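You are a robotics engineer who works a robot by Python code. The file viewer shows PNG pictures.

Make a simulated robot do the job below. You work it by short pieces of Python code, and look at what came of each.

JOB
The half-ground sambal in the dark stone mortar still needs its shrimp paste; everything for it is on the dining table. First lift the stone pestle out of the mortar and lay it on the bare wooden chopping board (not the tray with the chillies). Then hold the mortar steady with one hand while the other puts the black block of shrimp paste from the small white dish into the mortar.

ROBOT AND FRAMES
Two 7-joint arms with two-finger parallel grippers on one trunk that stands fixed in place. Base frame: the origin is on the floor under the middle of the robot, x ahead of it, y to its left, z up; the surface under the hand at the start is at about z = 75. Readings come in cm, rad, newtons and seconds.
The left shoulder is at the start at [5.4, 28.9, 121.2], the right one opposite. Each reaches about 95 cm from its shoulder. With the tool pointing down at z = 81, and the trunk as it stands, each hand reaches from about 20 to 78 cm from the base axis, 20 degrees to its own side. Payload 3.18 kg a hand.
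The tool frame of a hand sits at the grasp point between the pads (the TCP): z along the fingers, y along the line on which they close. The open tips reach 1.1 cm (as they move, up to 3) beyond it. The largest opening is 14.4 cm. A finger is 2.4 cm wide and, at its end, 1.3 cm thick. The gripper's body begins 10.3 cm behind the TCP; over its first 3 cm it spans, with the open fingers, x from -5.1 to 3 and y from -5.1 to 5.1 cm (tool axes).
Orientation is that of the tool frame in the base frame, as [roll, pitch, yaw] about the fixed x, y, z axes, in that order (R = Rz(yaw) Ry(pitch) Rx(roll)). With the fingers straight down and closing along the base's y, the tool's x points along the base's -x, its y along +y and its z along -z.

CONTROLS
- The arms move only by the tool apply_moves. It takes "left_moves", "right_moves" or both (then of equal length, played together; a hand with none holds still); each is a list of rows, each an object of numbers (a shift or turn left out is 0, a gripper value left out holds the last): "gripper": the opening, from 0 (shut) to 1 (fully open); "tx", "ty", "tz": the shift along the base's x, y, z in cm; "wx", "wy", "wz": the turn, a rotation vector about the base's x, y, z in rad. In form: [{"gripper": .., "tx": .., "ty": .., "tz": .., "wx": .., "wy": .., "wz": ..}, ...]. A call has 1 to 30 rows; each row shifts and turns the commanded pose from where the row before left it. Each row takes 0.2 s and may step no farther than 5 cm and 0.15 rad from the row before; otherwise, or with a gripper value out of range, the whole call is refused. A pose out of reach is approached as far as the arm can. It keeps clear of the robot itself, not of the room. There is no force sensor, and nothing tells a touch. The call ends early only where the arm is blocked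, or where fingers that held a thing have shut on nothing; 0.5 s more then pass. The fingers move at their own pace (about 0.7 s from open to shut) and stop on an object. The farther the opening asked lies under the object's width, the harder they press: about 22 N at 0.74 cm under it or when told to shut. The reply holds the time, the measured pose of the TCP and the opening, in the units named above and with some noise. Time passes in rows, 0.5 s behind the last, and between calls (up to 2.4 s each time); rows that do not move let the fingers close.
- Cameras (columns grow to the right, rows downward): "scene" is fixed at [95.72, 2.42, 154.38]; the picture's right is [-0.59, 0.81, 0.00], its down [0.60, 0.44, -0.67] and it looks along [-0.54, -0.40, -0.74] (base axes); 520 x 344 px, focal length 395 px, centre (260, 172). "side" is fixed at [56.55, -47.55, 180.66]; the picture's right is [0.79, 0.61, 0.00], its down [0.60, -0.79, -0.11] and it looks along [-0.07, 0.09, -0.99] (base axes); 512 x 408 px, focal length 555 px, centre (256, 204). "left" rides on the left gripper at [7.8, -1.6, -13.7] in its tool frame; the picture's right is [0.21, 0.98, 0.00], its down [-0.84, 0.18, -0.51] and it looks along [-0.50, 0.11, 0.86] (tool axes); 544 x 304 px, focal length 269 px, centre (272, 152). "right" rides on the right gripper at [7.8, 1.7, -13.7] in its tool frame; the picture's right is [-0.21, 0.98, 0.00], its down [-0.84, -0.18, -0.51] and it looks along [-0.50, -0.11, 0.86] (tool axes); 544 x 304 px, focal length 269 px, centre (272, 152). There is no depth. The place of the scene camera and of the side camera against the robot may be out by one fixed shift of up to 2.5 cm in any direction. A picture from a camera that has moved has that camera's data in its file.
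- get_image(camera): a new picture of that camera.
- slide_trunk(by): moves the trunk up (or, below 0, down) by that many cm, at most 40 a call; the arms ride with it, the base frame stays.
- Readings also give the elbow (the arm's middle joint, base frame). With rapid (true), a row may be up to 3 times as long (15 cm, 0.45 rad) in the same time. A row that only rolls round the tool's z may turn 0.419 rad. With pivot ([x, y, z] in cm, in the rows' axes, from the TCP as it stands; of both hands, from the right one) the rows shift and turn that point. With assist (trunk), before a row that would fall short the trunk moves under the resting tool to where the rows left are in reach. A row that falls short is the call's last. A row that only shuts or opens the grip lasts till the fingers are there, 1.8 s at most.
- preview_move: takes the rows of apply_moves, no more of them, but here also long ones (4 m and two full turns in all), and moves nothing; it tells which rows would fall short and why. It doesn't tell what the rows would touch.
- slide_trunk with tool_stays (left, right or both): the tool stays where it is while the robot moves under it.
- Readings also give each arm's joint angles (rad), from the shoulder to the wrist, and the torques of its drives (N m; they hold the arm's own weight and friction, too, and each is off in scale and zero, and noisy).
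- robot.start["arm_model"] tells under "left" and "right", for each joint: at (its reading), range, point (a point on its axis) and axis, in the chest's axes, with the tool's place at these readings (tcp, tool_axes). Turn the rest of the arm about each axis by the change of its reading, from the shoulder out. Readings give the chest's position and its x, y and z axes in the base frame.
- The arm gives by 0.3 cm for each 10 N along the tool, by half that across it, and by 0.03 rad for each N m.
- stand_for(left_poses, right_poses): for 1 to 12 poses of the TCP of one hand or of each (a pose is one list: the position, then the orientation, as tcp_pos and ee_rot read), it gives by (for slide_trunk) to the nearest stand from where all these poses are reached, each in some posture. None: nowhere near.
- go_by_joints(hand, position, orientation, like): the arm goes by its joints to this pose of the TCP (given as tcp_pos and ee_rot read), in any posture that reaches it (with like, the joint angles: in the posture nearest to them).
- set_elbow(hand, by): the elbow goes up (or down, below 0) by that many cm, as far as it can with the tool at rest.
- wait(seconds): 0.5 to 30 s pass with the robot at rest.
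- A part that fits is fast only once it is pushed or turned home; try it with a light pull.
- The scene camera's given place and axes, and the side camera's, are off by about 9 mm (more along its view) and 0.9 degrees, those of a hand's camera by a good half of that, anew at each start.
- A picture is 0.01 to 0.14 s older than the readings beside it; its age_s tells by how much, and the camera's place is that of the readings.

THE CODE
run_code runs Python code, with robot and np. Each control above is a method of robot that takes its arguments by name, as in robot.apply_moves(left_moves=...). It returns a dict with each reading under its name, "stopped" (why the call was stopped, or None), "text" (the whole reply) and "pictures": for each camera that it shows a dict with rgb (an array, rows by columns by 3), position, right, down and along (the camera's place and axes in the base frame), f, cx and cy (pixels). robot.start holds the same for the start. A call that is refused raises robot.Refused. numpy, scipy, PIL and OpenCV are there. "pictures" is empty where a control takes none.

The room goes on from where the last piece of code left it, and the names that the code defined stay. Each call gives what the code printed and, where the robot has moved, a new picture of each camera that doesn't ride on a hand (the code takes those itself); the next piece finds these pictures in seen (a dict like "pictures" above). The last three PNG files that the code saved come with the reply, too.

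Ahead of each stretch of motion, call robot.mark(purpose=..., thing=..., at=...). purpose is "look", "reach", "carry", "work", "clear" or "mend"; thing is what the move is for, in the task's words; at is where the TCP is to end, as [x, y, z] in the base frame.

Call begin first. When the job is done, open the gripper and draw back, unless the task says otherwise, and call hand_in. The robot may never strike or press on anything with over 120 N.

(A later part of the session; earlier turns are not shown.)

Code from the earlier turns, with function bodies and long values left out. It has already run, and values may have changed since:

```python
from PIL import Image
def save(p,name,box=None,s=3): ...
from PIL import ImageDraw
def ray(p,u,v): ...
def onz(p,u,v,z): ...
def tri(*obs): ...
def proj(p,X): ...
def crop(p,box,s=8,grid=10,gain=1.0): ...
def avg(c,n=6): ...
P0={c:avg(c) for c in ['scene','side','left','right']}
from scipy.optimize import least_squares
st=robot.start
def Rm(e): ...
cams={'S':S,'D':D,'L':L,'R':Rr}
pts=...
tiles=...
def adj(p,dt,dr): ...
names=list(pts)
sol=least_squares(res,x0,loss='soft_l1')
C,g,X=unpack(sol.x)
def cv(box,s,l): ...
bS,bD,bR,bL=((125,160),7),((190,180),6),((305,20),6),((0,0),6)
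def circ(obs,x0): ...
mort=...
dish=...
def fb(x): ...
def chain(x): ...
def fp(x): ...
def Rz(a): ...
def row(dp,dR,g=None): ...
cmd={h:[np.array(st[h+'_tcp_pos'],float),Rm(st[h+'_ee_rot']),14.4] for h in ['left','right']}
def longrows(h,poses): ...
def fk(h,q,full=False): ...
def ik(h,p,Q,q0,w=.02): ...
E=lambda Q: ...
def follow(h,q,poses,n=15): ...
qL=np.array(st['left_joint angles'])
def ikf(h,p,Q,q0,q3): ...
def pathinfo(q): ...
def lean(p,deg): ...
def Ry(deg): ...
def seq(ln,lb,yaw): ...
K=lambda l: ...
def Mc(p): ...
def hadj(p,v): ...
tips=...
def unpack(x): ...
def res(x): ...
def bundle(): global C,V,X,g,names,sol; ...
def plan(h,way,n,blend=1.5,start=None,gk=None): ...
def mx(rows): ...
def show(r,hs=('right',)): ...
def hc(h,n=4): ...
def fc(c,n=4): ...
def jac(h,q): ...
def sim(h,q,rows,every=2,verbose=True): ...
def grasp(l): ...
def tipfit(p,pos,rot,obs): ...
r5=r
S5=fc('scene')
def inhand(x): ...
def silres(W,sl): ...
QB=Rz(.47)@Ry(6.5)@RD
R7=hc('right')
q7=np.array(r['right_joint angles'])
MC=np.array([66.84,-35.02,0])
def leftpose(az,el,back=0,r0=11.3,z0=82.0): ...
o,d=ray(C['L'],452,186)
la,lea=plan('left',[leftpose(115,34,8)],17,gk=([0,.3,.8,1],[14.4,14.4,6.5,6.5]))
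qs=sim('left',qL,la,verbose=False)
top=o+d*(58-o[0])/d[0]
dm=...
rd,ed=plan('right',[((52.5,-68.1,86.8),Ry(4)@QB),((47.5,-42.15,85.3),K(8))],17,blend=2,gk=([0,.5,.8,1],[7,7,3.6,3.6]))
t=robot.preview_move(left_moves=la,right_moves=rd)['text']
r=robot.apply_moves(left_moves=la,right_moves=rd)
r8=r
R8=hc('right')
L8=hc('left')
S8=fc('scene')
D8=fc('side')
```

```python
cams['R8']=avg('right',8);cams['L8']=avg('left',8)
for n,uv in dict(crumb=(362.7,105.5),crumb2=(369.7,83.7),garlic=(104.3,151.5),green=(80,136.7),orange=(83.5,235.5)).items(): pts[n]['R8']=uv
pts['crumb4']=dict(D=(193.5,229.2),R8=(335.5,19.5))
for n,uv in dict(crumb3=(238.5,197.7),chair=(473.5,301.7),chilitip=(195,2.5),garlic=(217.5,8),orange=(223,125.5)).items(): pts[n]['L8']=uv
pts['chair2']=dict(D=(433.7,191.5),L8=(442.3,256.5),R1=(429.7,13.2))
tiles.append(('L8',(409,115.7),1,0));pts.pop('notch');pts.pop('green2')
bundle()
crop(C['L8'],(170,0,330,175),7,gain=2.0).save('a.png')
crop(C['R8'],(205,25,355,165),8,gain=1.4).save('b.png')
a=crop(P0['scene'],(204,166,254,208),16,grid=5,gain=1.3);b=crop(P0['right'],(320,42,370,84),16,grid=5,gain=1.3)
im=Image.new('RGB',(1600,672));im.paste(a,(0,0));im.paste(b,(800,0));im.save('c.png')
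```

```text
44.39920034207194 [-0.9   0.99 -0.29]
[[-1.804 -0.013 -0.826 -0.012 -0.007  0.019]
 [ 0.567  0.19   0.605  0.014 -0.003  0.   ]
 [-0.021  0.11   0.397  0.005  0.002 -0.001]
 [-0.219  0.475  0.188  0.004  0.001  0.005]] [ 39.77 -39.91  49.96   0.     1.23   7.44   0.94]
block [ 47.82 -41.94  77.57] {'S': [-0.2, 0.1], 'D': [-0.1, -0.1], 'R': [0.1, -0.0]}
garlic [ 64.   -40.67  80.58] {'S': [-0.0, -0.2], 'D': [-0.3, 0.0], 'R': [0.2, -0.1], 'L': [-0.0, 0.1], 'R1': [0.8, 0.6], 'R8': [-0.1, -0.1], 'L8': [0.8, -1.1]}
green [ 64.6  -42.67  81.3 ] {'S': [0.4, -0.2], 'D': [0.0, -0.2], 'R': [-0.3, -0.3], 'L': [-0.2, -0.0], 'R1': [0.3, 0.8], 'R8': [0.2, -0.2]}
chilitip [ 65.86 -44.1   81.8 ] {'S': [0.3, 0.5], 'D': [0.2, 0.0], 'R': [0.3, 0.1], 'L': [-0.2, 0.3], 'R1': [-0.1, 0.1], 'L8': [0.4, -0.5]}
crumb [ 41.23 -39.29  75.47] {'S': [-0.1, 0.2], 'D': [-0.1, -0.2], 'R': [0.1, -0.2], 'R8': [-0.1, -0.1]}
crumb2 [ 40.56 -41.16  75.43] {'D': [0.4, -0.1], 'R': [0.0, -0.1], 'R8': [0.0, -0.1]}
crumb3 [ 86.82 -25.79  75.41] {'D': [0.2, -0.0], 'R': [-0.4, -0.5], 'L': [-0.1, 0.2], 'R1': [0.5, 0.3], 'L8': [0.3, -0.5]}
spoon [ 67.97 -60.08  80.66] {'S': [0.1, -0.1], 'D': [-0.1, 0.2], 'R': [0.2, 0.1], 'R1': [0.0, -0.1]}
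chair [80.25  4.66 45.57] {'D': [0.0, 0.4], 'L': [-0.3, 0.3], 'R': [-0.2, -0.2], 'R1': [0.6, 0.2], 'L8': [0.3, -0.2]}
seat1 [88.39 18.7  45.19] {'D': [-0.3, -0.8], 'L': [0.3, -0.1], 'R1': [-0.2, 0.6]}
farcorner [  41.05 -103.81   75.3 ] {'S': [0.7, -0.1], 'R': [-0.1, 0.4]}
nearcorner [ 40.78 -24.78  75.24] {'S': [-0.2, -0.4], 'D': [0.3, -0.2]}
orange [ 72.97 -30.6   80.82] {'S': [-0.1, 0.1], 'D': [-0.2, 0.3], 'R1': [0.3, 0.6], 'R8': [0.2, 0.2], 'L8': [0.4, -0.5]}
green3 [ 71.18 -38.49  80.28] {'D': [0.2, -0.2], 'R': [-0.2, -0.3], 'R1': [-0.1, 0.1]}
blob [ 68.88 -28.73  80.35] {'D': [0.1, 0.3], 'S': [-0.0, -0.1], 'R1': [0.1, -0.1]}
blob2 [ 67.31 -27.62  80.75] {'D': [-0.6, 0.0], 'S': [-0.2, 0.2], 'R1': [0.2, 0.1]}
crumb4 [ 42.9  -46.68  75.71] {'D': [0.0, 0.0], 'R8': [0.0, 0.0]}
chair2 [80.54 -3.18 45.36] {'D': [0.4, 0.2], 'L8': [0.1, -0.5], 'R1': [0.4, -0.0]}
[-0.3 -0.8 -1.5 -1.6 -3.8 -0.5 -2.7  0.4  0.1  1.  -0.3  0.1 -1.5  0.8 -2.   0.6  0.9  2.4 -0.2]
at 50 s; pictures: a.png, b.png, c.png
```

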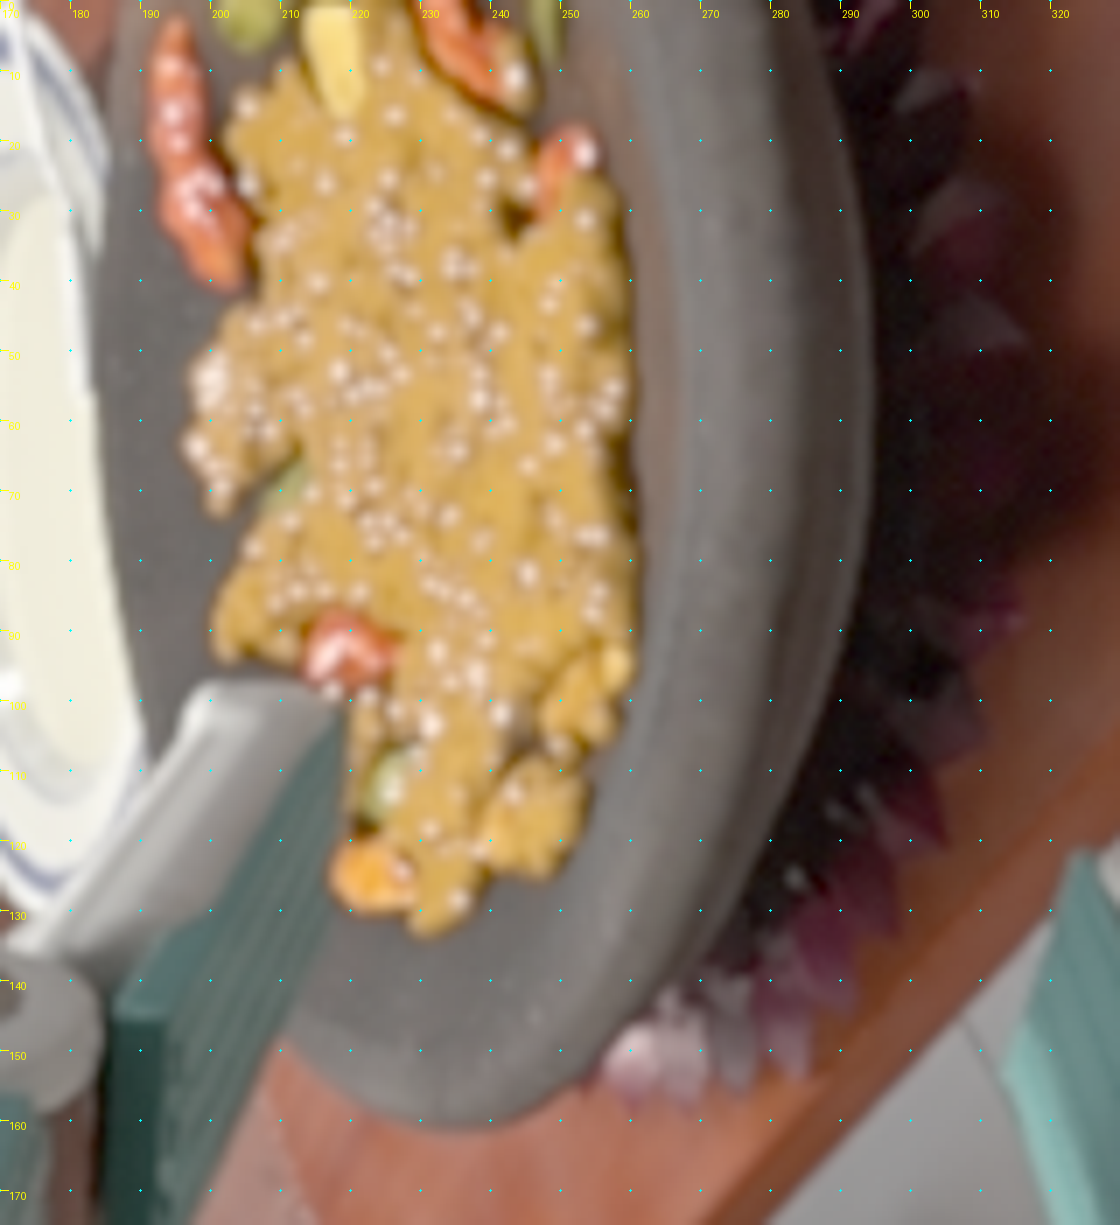

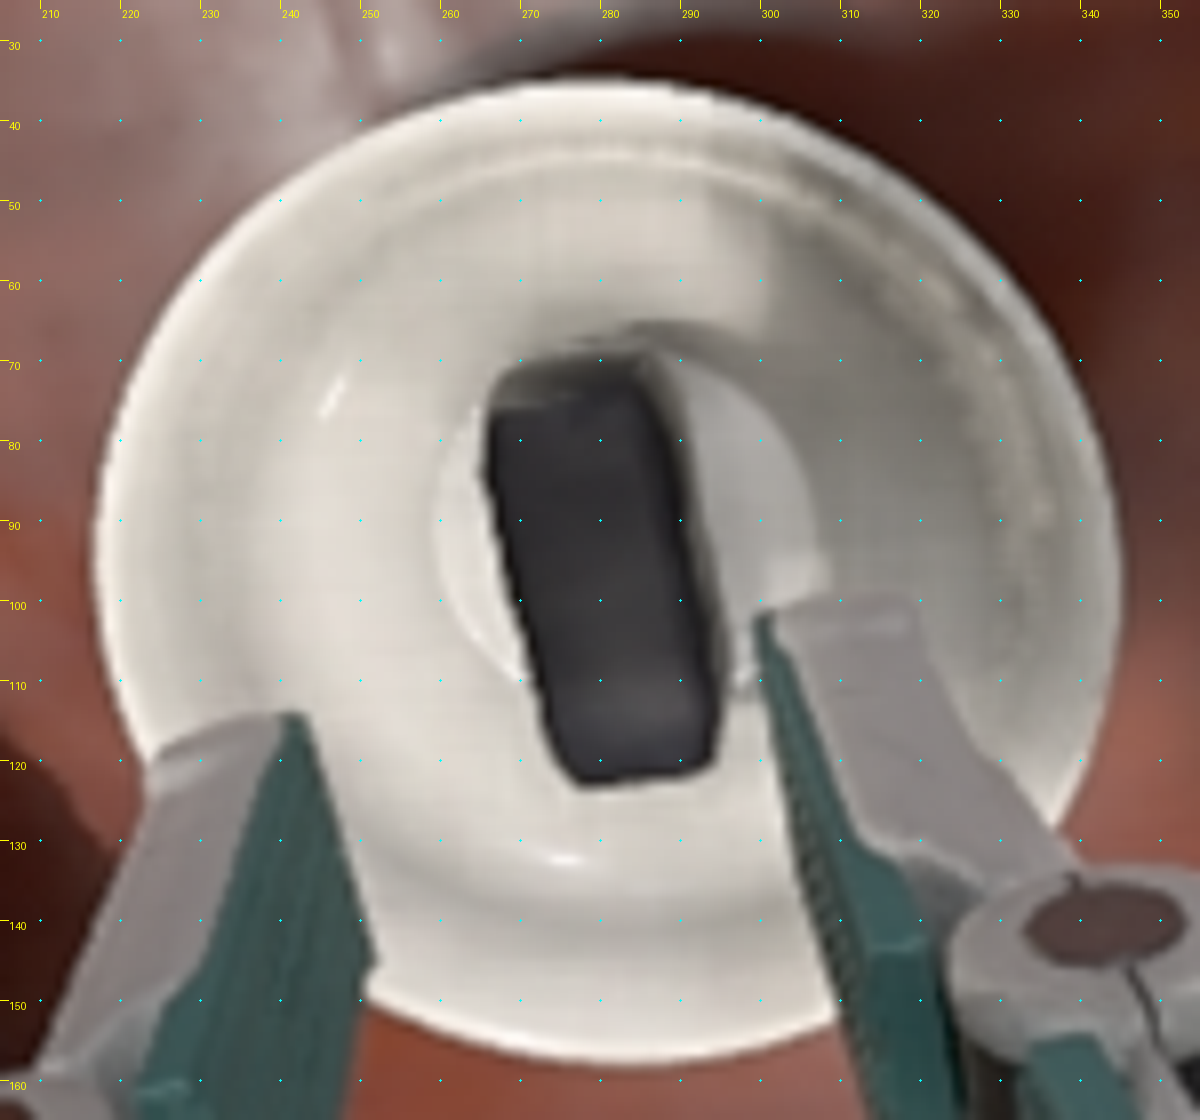

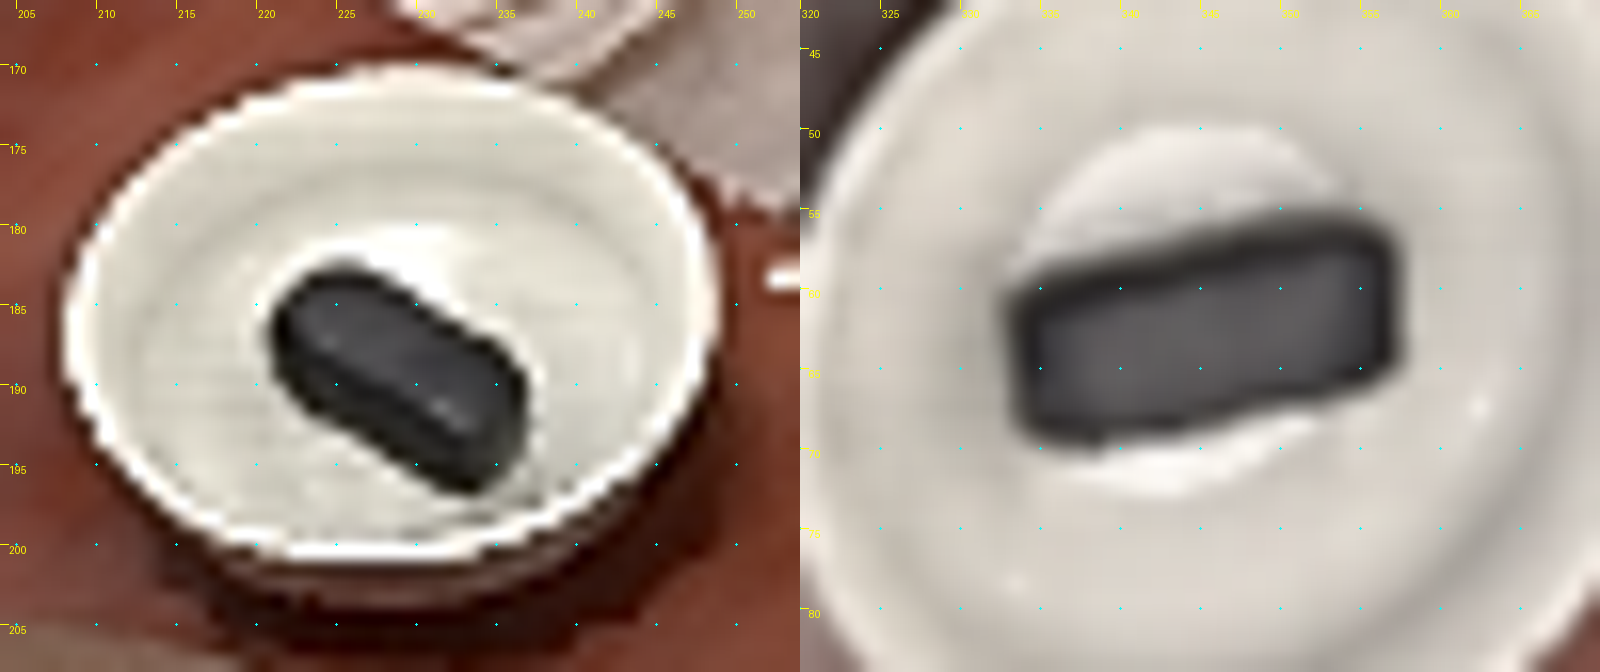

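```python
def withimg(c,p): q=dict(C[c]);q['rgb']=p['rgb'];return q
def overlay(p,box,s,polys,gain=1.3):
    im=crop(p,box,s,grid=5 if s>=12 else 10,gain=gain);d=ImageDraw.Draw(im)
    for P_ in polys:
        uv=(proj(p,np.array(P_))-box[:2])*s;d.line([tuple(x) for x in uv],fill='red')
    return im
def tippolys(rr,h,zt=2.95):
    t=np.array(rr[h+'_tcp_pos']);Q=Rm(rr[h+'_ee_rot']);w=rr[h+'_opening']/2
    return [[t+Q@[a*1.2,b*(w+c),zt] for a,c in[(1,0),(-1,0),(-1,1.3),(1,1.3),(1,0)]] for b in(1,-1)]
a=overlay(withimg('S',S8),(248,222,308,272),14,tippolys(r8,'left',2.85));b=overlay(withimg('D',D8),(335,140,385,190),14,tippolys(r8,'left',2.85))
im=Image.new('RGB',(1540,700));im.paste(a,(0,0));im.paste(b,(840,0));im.save('a.png')
a=overlay(withimg('S',S8),(205,145,255,195),14,tippolys(r8,'right',3));b=overlay(withimg('S',S5),(160,195,210,245),14,tippolys(r5,'right',3))
im=Image.new('RGB',(1400,700));im.paste(a,(0,0));im.paste(b,(700,0));im.save('b.png')
a=overlay(C['R8'],(210,90,330,160),7,tippolys(r8,'right',3));b=overlay(C['L8'],(185,90,355,170),7,tippolys(r8,'left',2.85))
im=Image.new('RGB',(1190,1050));im.paste(a,(0,0));im.paste(b,(0,490));im.save('c.png')
print(sol.status,sol.nfev)
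```

```text
2 33
at 50 s; pictures: a.png, b.png, c.png
```

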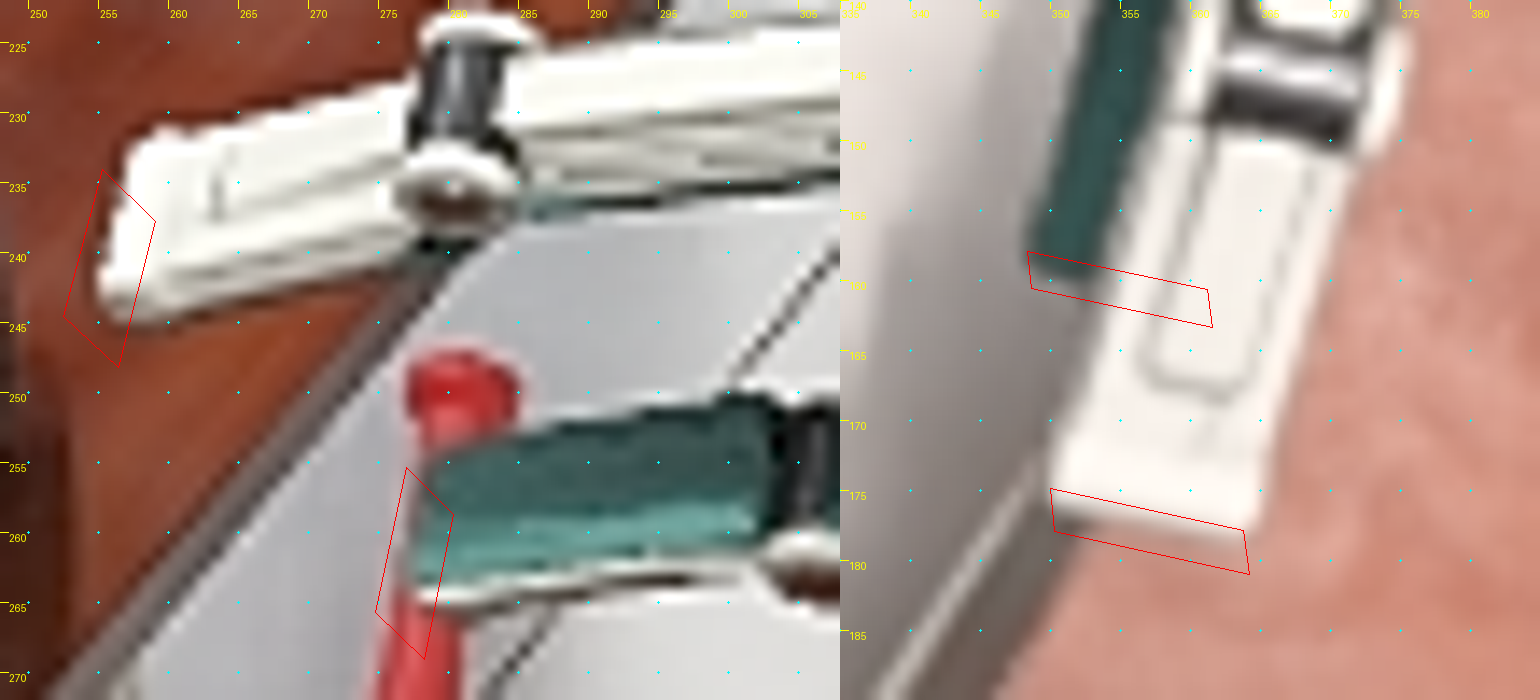

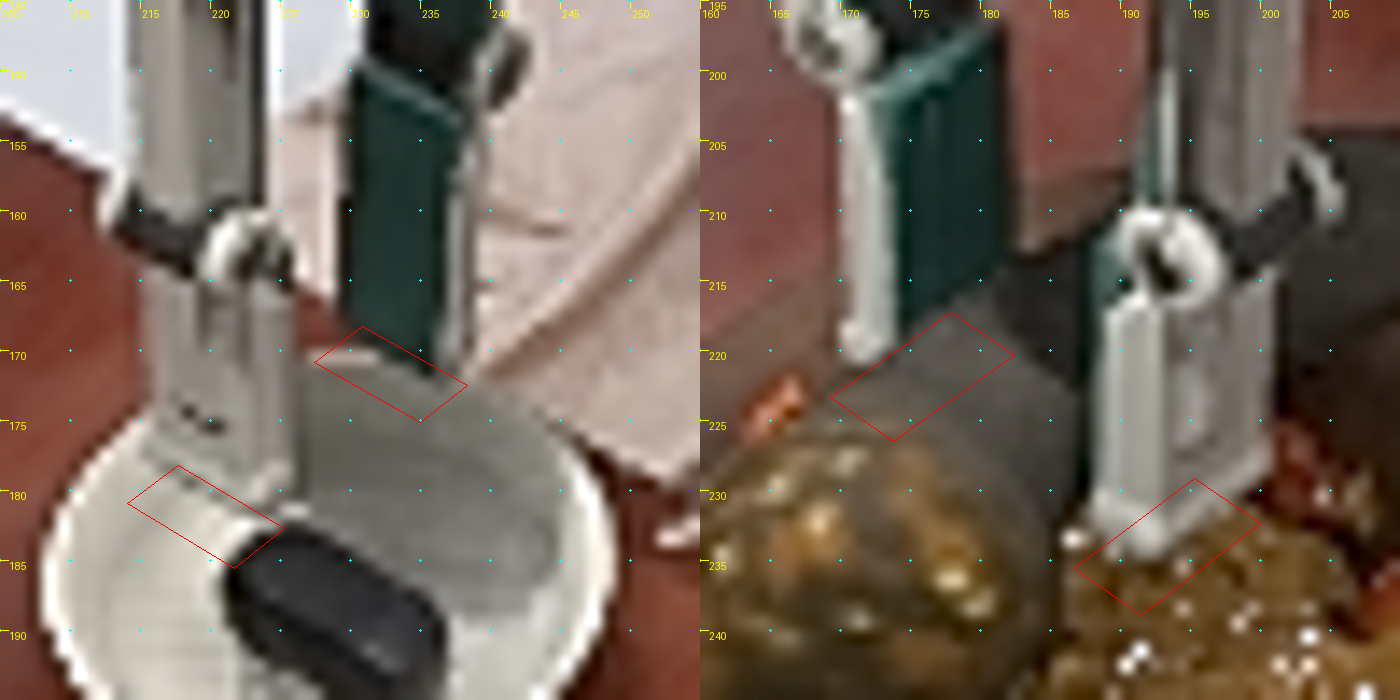

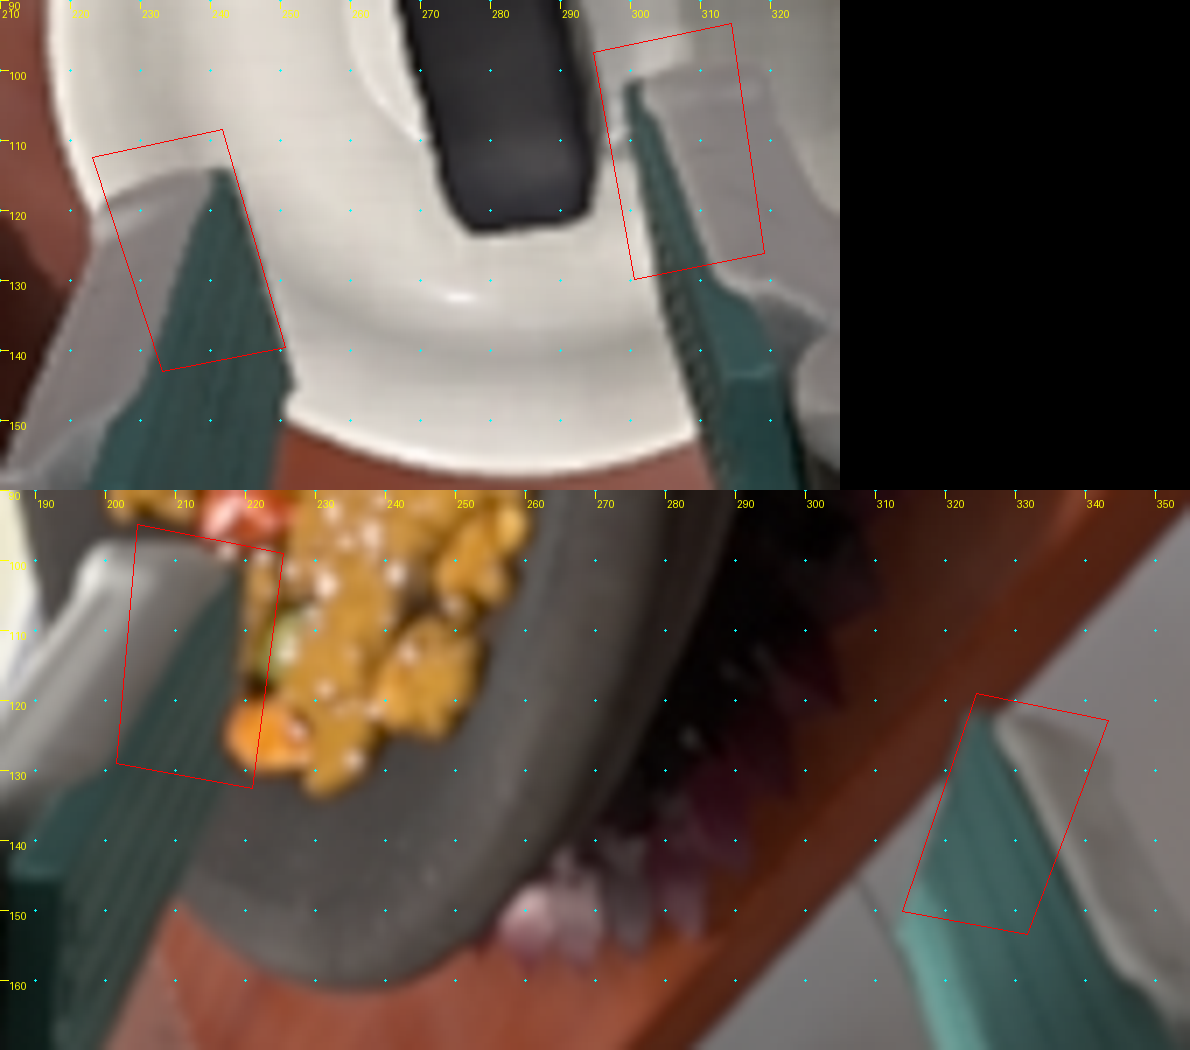

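```python
def proj(p,X):
    d=np.array(X,float)-np.array(p['position']);z=d@np.array(p['along'])
    a=(d@np.array(p['right']))/z;b=(d@np.array(p['down']))/z;s=p['f']*p.get('fs',1)*(1+p.get('k',0)*(a*a+b*b))
    return np.stack([p['cx']+s*a,p['cy']+s*b],-1)
def ray(p,u,v):
    f=p['f']*p.get('fs',1);a0=a=(u-p['cx'])/f;b0=b=(v-p['cy'])/f
    for i in range(6): s=1+p.get('k',0)*(a*a+b*b);a=a0/s;b=b0/s
    d=np.array(p['along'])+a*np.array(p['right'])+b*np.array(p['down'])
    return np.array(p['position'],float),d/np.linalg.norm(d)
TO=[('S',r8,'left',1,1,0,(278.4,254.5)),('S',r8,'left',-1,1,0,(276.9,264.1)),('S',r8,'left',1,-1,1,(257.4,231.7)),('S',r8,'left',-1,-1,1,(254.8,242.4)),
('D',r8,'left',1,-1,1,(349.9,176.1)),('D',r8,'left',-1,-1,1,(364.8,178.9)),('D',r8,'left',1,1,0,(348.2,159.4)),
('S',r8,'right',1,-1,1,(215,177.9)),('S',r8,'right',-1,-1,1,(222.9,182.1)),('S',r8,'right',-1,1,0,(236.1,172.5)),('S',r5,'right',-1,1,1,(191.8,235.3)),('S',r5,'right',1,1,1,(201.1,228.9)),
('R8',r8,'right',1,1,0,(299.3,101.7)),('R8',r8,'right',1,-1,0,(243,114.3)),('R8',r8,'right',-1,-1,0,(252.3,145.5)),
('L8',r8,'left',1,-1,0,(219.5,99.5)),('L8',r8,'left',1,1,0,(323.3,121.3)),('L8',r8,'left',-1,1,0,(313.3,152))]
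for c,h in [('R','right'),('L','left')]: TO+=[(c,st,h,a,b,0,uv) for a,b,uv in tips[c]]
TO=[(c,np.array(rr[h+'_tcp_pos']),Rm(rr[h+'_ee_rot']),rr[h+'_opening'],a,b,o,uv) for c,rr,h,a,b,o,uv in TO]
hv=[c for c in cams if c[0] in 'LR']
def unpack(x):
    sh=x[:3];cc={};V=x[3:27].reshape(4,6);I=x[27:35].reshape(4,2);n=45+3*len(hv);N=x[45:n].reshape(-1,3)
    for c in cams:
        i='SDLR'.index(c[0]);v=V[i]
        cc[c]=adj(cams[c],v[:3]+sh,v[3:]) if c[0] in 'SD' else hadj(cams[c],v+np.r_[N[hv.index(c)],0,0,0])
        cc[c]['fs']=1+I[i,0];cc[c]['k']=I[i,1]
    return cc,x[35:45],x[n:].reshape(-1,3)
def res(x):
    cc,g,X=unpack(x);r=list(x[:3]/1.3)+list((x[27:35].reshape(4,2)/[.005,.02]).ravel())+list(x[45:45+3*len(hv)]/.07)
    for i,c in enumerate('SDLR'):
        v=x[3+6*i:9+6*i];k=1 if c in 'SD' else .55
        r+=list(v[:3]/(.7*k))+list(v[3:]/(.011*k))
    for n,Xi in zip(names,X):
        for c,uv in pts[n].items(): r+=list((proj(cc[c],Xi)-uv)/.6)
    for c,uv,i,j in tiles:
        q=np.array([g[0],g[1],0])+Rz(g[3])@[i*g[2],j*g[2],0]; r+=list((proj(cc[c],q)-uv)/.8)
    zs=X[[names.index(n) for n in ['crumb','crumb2','crumb3','crumb4','farcorner','nearcorner']],2]
    r+=list((zs-zs.mean())/.2)
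    r+=list((g[4:]-[1.2,0,1.1,2.8,2.95,1.2])/[.1,.15,.15,.15,.1,.2])
    for c,t,Q,w,a,b,o,uv in TO:
        zt=g[6] if w>10 else g[7] if w>5 else g[8]
        r+=list((proj(cc[c],t+Q@[a*g[4],b*(w/2+g[5]+o*g[9]),zt])-uv)/.7)
    return np.array(r)
names=list(pts);X0=np.array([tri(*[(C[c],*uv) for c,uv in pts[n].items()])[0] for n in names])
sol=least_squares(res,np.r_[sol.x[:27],np.zeros(8),40,-40,50,0,1.2,0,1.1,2.8,2.95,1.2,np.zeros(3*len(hv)),X0.ravel()],loss='soft_l1',x_scale='jac',max_nfev=25)
C,g,X=unpack(sol.x);V=sol.x[3:27].reshape(4,6);INT=sol.x[27:35].reshape(4,2)
print(sol.cost,sol.x[:3].round(2));print(V.round(3),INT.round(4),g.round(2),sol.x[45:45+3*len(hv)].round(2))
for n,Xi in zip(names,X):print(n,Xi.round(2))
print(res(sol.x)[-2*len(TO):].round(1))
dish['R8']=cv((205,25),8,[(92,560),(600,75),(1122,580),(640,1066),(250,205),(950,205),(1060,815),(140,755)])
print('dish',circ(dish,[47,-42,78,5]))
floor={'R8':cv((205,25),8,[(432,520),(470,410),(470,630),(520,685),(815,500),(770,410),(690,362),(810,620)]),'R':[(320+(x-800)/16,42+y/16) for x,y in[(1020,250),(1090,160),(1200,122),(1290,140),(1340,190),(1160,497),(1250,470)]],'D':cv(*bD,[(168,268),(190,222),(215,207),(300,270),(275,320)])}
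print('dish floor',circ(floor,[47,-42,76,2]))
```

```text
39.2707048951492 [-0.91  0.88 -0.63]
[[-1.345 -0.04  -1.007 -0.012 -0.006  0.017]
 [ 0.497  0.268  0.506  0.013 -0.006 -0.001]
 [ 0.083 -0.019  0.873  0.001 -0.     0.   ]
 [-0.323  0.329  0.503  0.003  0.     0.006]] [[ 0.0026 -0.0153]
 [-0.0025  0.0009]
 [ 0.0019 -0.0034]
 [-0.0012  0.0043]] [ 40.21 -39.93  49.89   0.     1.2    0.07   1.01   2.82   2.76   1.1 ] [-0.12  0.06  0.04 -0.01  0.03 -0.    0.07  0.05  0.03 -0.07 -0.18 -0.02  0.15 -0.06 -0.02]
block [ 48.03 -42.04  77.02]
garlic [ 64.27 -40.78  80.15]
green [ 64.87 -42.79  80.87]
chilitip [ 66.12 -44.22  81.4 ]
crumb [ 41.43 -39.37  74.99]
crumb2 [ 40.75 -41.25  74.96]
crumb3 [ 87.14 -25.89  75.04]
spoon [ 68.23 -60.21  80.28]
chair [80.74  4.67 44.98]
seat1 [88.89 18.59 44.84]
farcorner [  41.19 -103.98   74.85]
nearcorner [ 41.03 -24.85  74.79]
orange [ 73.24 -30.69  80.43]
green3 [ 71.46 -38.59  79.93]
blob [ 69.18 -28.78  80.  ]
blob2 [ 67.61 -27.67  80.38]
crumb4 [ 43.09 -46.76  74.94]
chair2 [80.95 -3.23 44.92]
[ 0.5 -1.4 -0.4 -0.3 -0.3  0.8 -0.4  0.5  0.  -0.1 -1.3  0.2 -0.1 -0.9  0.3  0.3  0.   0.8 -0.1 -0.   0.4  0.7 -0.7  0.5  0.   0.6 -0.3 -0.6 -0.4
 -0.1 -0.3  0.3  0.5 -1.2 -0.4  0.5  0.5  0.2 -1.3 -1.4 -0.6  0.1  0.6  0.9  0.2  0.5 -0.1 -0.4  0.1  0.1 -0.9  0. ]
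dish (array([ 48.08, -42.01,  78.46,   5.09]), array([-0.03,  0.09,  0.  ,  0.07,  0.03, -0.02, -0.04,  0.04, -0.05,  0.03,  0.02, -0.04,  0.  , -0.01, -0.07,  0.04,  0.  , -0.06,  0.04,  0.  ,
        0.01, -0.08,  0.01]))
dish floor (array([ 48.03, -42.04,  76.02,   2.09]), array([ 0.05,  0.09, -0.04, -0.01, -0.02,  0.01, -0.03,  0.08, -0.04, -0.  , -0.01,  0.03,  0.02, -0.  , -0.03, -0.  , -0.04, -0.03, -0.01, -0.03]))
at 50 s; pictures: none, as the robot has not moved
```

```python
def hc(h,n=4):
    i=3 if h=='right' else 2;p=hadj(avg(h,n),V[i]);p['fs']=1+INT[i,0];p['k']=INT[i,1];return p
bs={'R8':cv((205,25),8,[(482,410),(480,470),(505,590),(540,720),(575,788),(650,785),(715,765),(730,690),(712,560),(685,410),(650,355),(580,352),(505,368)]),
'S':cv((204,166),16,[(268,330),(290,285),(345,260),(420,295),(500,340),(532,400),(522,460),(470,497),(380,450),(285,395)]),
'R':[(320+(x-800)/16,42+y/16) for x,y in[(1000,300),(1030,265),(1180,235),(1340,207),(1400,245),(1403,360),(1370,390),(1200,425),(1060,448),(1015,420)]],
'D':cv(*bD,[(256,202),(294,232),(216,335),(176,302),(212,250),(259,283)])}
from scipy.spatial import ConvexHull
sph=np.array([[np.cos(a)*np.cos(b),np.sin(a)*np.cos(b),np.sin(b)] for a in np.linspace(0,2*np.pi,12,endpoint=False) for b in np.linspace(-np.pi/2,np.pi/2,7)])
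def fbk(x,rr=.25):
    cs=np.array([[a,b,c] for a in(-1,1) for b in(-1,1) for c in(-1,1)])*(x[3:6]/2-rr)
    W=(cs[:,None]+rr*sph).reshape(-1,3)@Rz(x[6]).T+x[:3];r=[]
    for c,l in bs.items():
        eq=ConvexHull(proj(C[c],W)).equations
        r+=list((np.array(l)@eq[:,:2].T+eq[:,2]).max(1))
    return np.array(r)
s=least_squares(fbk,[48,-42,76.8,1.7,4,1.5,0]);print('block',s.x.round(2),s.fun.round(1));BK=s.x
mort['L8']=cv((170,0),7,[(118,40),(92,300),(100,500),(140,740),(320,1080),(460,1133),(590,1075),(720,915),(820,720),(865,560),(877,390),(860,210),(805,20)])
mort['R8']=cv((0,0),3,[(10,345),(130,307),(300,332),(450,405),(555,485),(20,660),(200,772),(400,839)])
def hyp(c,uv,cen,zs): return np.array([np.linalg.norm(onz(C[c],*uv,z)[:2]-cen) for z in zs])
zs=np.linspace(76,84,41)
def fm(x): return np.array([np.hypot(hyp(c,uv,x[:2],zs)-x[2],zs-x[3]).min()-x[4] for c,l in mort.items() for uv in l])
s=least_squares(fm,[66.9,-35,10.3,81.3,.8],loss='soft_l1',f_scale=.1);print('rim torus',s.x.round(2),s.fun.round(2));MT=s.x
im=Image.new('RGB',(900,900),'white');d=ImageDraw.Draw(im);f=lambda r_,z:((r_-5)*100,(84-z)*100)
for k in range(5,14): d.line([f(k,75),f(k,84)],fill='#ddd');d.text(f(k,84),str(k),fill='black')
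for k in range(75,84): d.line([f(5,k),f(14,k)],fill='#ddd');d.text(f(5,k),str(k),fill='black')
for c,l in mort.items():
    for uv in l: d.line([f(a,b) for a,b in zip(hyp(c,uv,MT[:2],zs),zs)],fill={'L8':'red','R8':'blue','R1':'blue'}.get(c,'gray'))
for n,Xi in zip(names,X):
    x,y=f(np.linalg.norm(Xi[:2]-MT[:2]),Xi[2]);d.ellipse([x-4,y-4,x+4,y+4],fill='green')
im.save('a.png')
```

```text
block [ 48.11 -42.03  76.85   1.87   4.15   1.97  -0.01] [ 0.5  0.6  0.8  0.  -0.3  0.5 -0.2 -0.1  0.4  0.2 -1.1  0.7  0.7 -0.4 -0.1 -0.4  0.2  0.4  0.2  0.5 -0.1 -0.4 -0.2 -0.2  0.3  0.2 -0.2  0.1 -0.1
 -0.8 -0.8 -1.2 -0.4 -0.4 -0.3 -0.3 -0.3 -0.4 -0.6]
rim torus [ 66.97 -34.91   9.93  80.85   1.17] [-0.    0.04 -0.01 -0.06  0.15 -0.19 -0.3  -0.02  0.05 -0.01  0.06 -0.01 -0.09  0.12 -0.1   0.07  0.08 -0.03 -0.14  0.11  0.41 -0.15  0.05 -0.21
 -0.29  0.03 -0.02  0.16  0.19 -0.02 -0.04 -0.02 -0.13 -0.18  0.05 -0.02 -0.07 -0.07 -0.11 -0.08  0.09  0.18 -0.01 -0.02  0.28  0.43  0.39  0.24
 -0.05  0.27  0.05 -0.23 -0.33 -0.18  0.63  0.    0.01]
at 50 s; pictures: a.png
```

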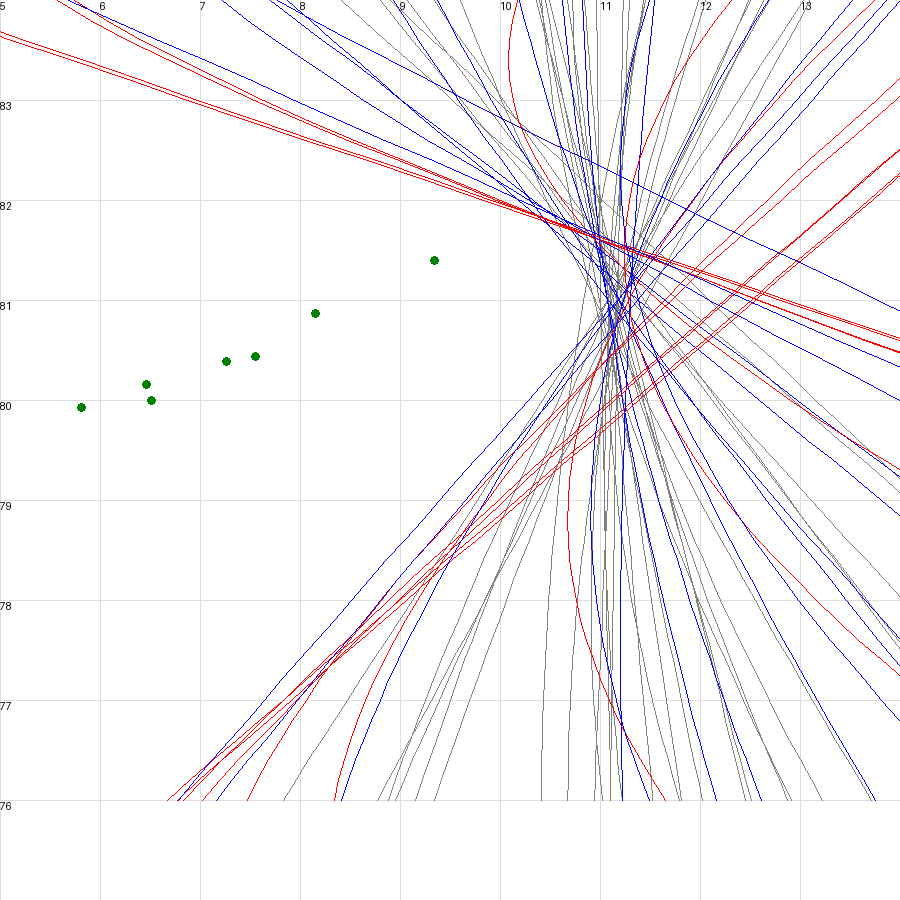

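```python
MC=np.array([66.97,-34.91,0])
pL,QL=leftpose(115,37,0,11.7,81.87)
lb,leb=plan('left',[(pL,QL)],10,gk=([0,.5,1],[6.5,4.6,4.6]))
pK=np.array([48.08,-42.03,79.65])
re_,ee=plan('right',[((48.05,-42.05,82.3),K(1.5)),(pK,K(0))],10,blend=.8,gk=([0,.1,1],[3.6,3.1,3.1]))
sim('left',np.array(r['left_joint angles']),lb,every=5);sim('right',np.array(r['right_joint angles']),re_)
t=robot.preview_move(left_moves=lb,right_moves=re_)['text'];print(t);assert 'every row' in t
robot.mark(purpose='reach',thing='mortar (left hand) and block of shrimp paste (right hand)',at=pL.tolist())
r=robot.apply_moves(left_moves=lb,right_moves=re_);cmd['left']=leb;cmd['right']=ee;show(r,('left','right'));r9=r
R9=hc('right');L9=hc('left');S9=fc('scene');D9=fc('side')
crop(R9,(140,20,420,220),5,grid=20,gain=1.2).save('a.png');crop(L9,(100,0,420,260),4,grid=20,gain=1.8).save('b.png');crop(S9,(130,150,310,320),6,gain=1.5).save('c.png')
```

```text
5 [ 60.5 -21.6  84.4] [ 1.16  0.04 -1.59  1.23 -2.3   0.53 -1.47] 0.0 [ 38.4  27.  106. ]
   10 [ 61.9 -24.4  82.1] [ 1.15 -0.09 -1.62  1.01 -2.12  0.49 -1.63] 0.0 [ 37.8  22.3 106. ]
   2 [ 47.5 -42.1  84.9] [ 0.28  0.58 -0.02  2.01  2.52  2.85  0.56] 0.0 [ 16.2 -48.8  92.7]
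   4 [ 47.7 -42.   83.5] [ 0.3   0.58 -0.06  1.95  2.52  2.85  0.56] 0.0 [ 16.8 -48.7  92.9]
   6 [ 47.9 -42.   81.8] [ 0.32  0.56 -0.08  1.88  2.51  2.84  0.56] 0.0 [ 17.3 -48.2  92.7]
   8 [ 48.  -42.   80.3] [ 0.31  0.53 -0.08  1.85  2.5   2.81  0.55] 0.0 [ 17.3 -47.3  92.1]
   10 [ 48.  -42.   79.7] [ 0.3   0.52 -0.07  1.83  2.5   2.79  0.55] 0.0 [ 17.2 -46.9  91.8]
every row is in reach
t 54.7 stopped None chest [3.28, -0.06, 121.35]
left [62.09, -24.29, 82.12] [-2.214, -0.003, -2.699] open 4.6 
 q [1.154, -0.086, -1.621, 1.021, -2.128, 0.478, -1.613] 
 tau [23.95, -6.03, 9.39, 3.01, -0.01, -1.05, 0.09] elbow [38.04, 22.85, 105.97] err [0.06 0.02 0.25]
right [48.05, -42.18, 79.55] [3.139, -0.002, -1.57] open 3.06 
 q [0.302, 0.522, -0.066, 1.833, 2.478, 2.813, 0.529] 
 tau [16.87, 6.71, 3.71, 7.2, -0.16, 0.01, -0.12] elbow [17.21, -46.9, 91.52] err [-0.03 -0.15 -0.1 ]
at 56 s; pictures: scene, side, a.png, b.png, c.png
```

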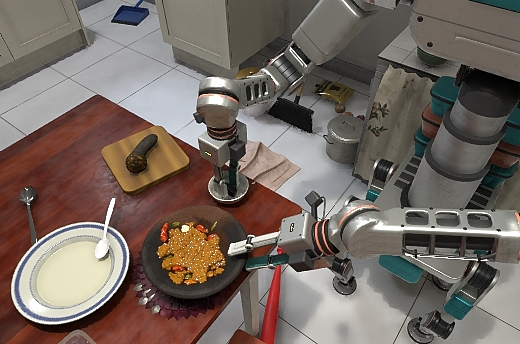

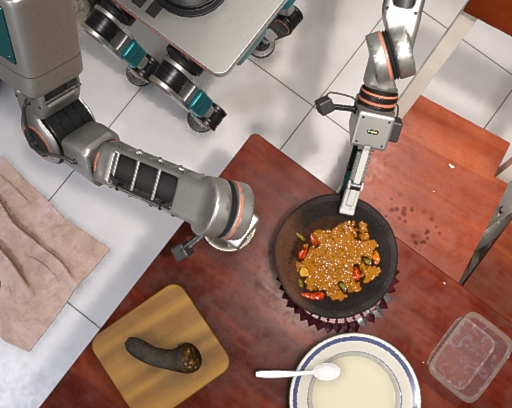

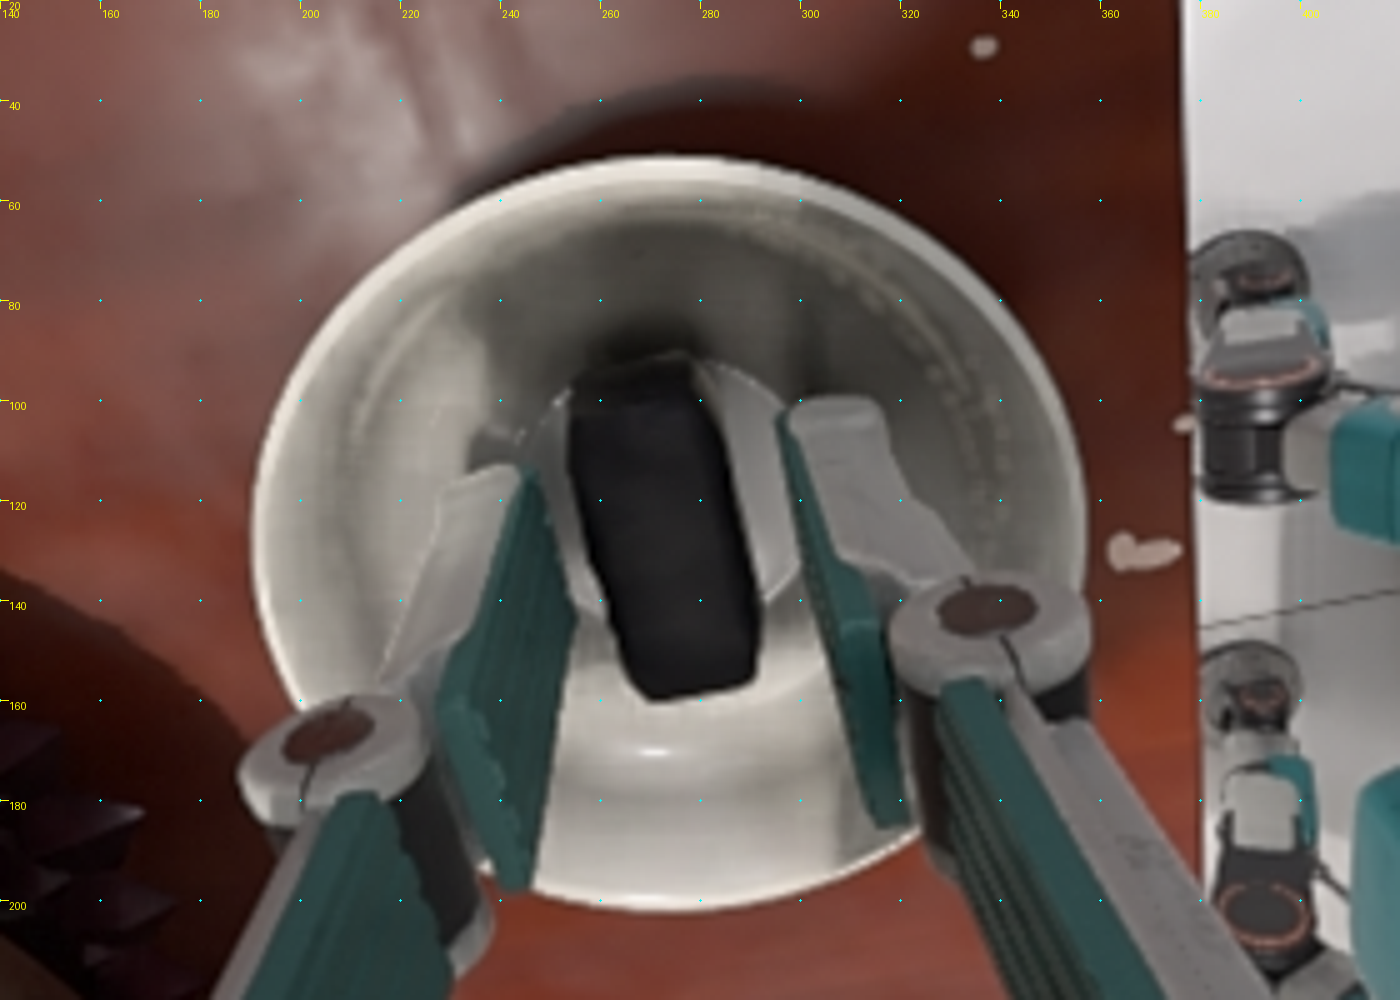

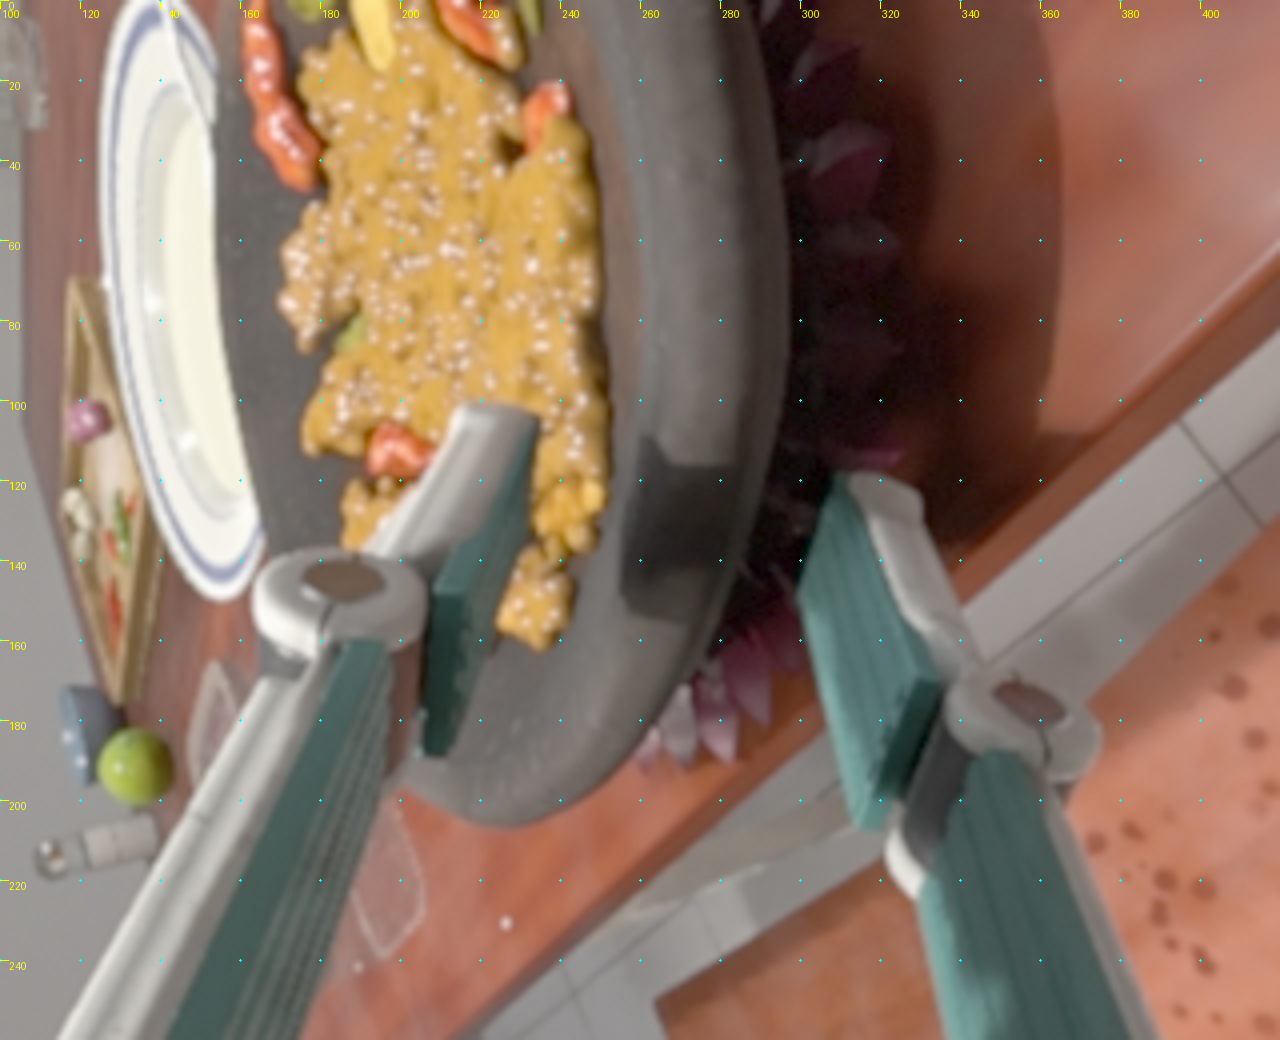

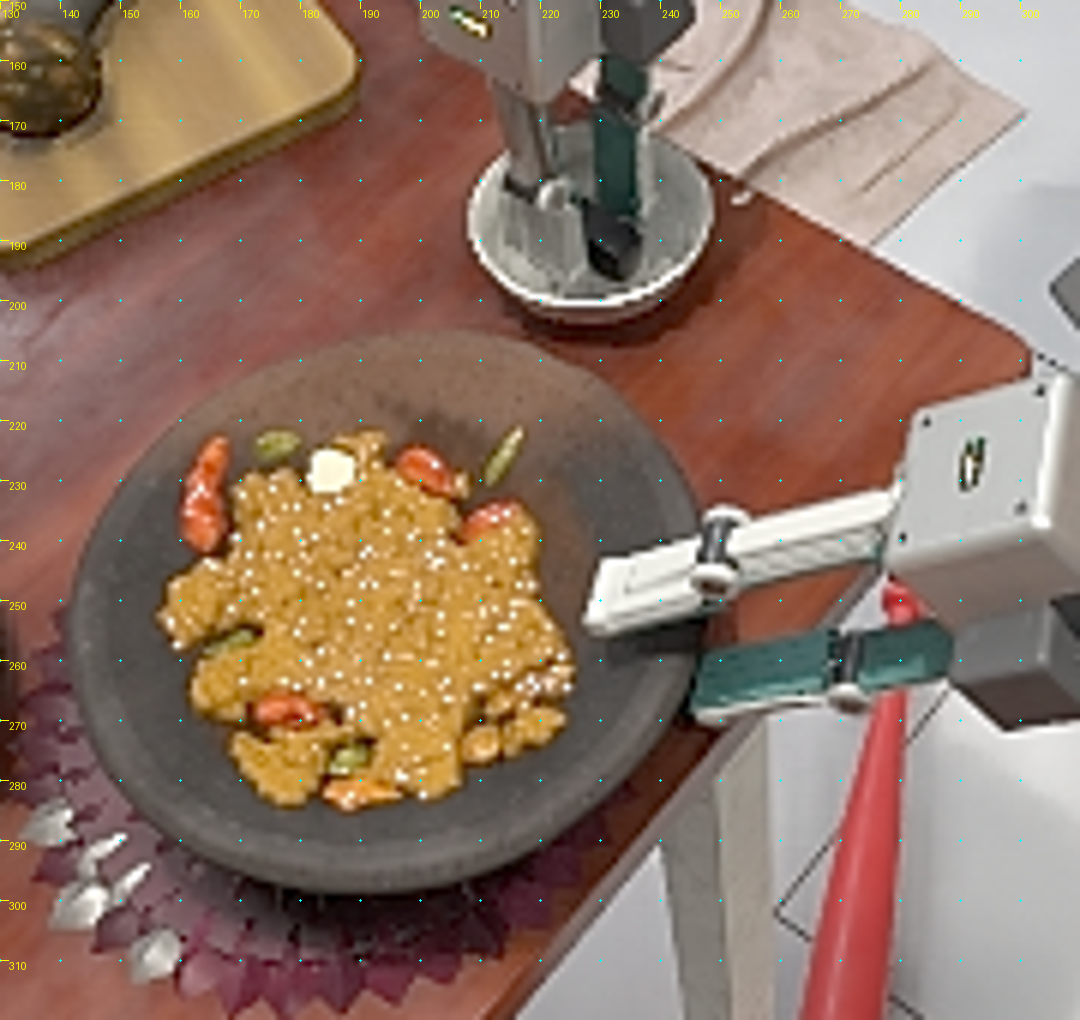

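```python
robot.mark(purpose='work',thing='mortar, held steady',at=pL.tolist())
r=robot.apply_moves(left_moves=[dict(tz=-.18,gripper=3.6/14.4),dict(tz=-.1,gripper=2.7/14.4),dict(gripper=2.0/14.4),dict(gripper=0)]);cmd['left'][0][2]-=.28;cmd['left'][2]=0;show(r,('left','right'));r10=r
L10=hc('left');S10=fc('scene');D10=fc('side')
crop(L10,(100,0,420,260),4,grid=20,gain=1.8).save('b.png');crop(S10,(130,150,310,320),6,gain=1.5).save('c.png')
import cv2
def shift(a,b,box):
    f=lambda p:np.asarray(p['rgb'],np.float32)[box[1]:box[3],box[0]:box[2]].mean(2)
    A,B=f(a),f(b);w=cv2.createHanningWindow(A.shape[::-1],cv2.CV_32F);return np.round(cv2.phaseCorrelate(A-A.mean(),B-B.mean(),w)[0],2)
print(shift(D9,D10,(290,215,386,305)),shift(S9,S10,(152,218,228,288)))
```

```text
t 58.2 stopped None chest [3.28, -0.05, 121.35]
left [62.18, -24.18, 81.72] [-2.214, 0.009, -2.711] open 2.04 
 q [1.154, -0.091, -1.628, 1.009, -2.103, 0.469, -1.641] 
 tau [21.68, -6.22, 7.89, 3.18, 0.32, -0.43, 0.46] elbow [37.81, 22.7, 105.8] err [0.15 0.13 0.13]
right [48.04, -42.17, 79.55] [3.139, -0.002, -1.57] open 3.06 
 q [0.302, 0.52, -0.066, 1.834, 2.478, 2.813, 0.529] 
 tau [17.58, 6.69, 3.5, 7.05, -0.14, 0.02, -0.07] elbow [17.31, -46.78, 91.67] err [-0.04 -0.14 -0.1 ]
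[-0.16 -0.1 ] [0.2  0.03]
at 59 s; pictures: scene, side, b.png, c.png
```

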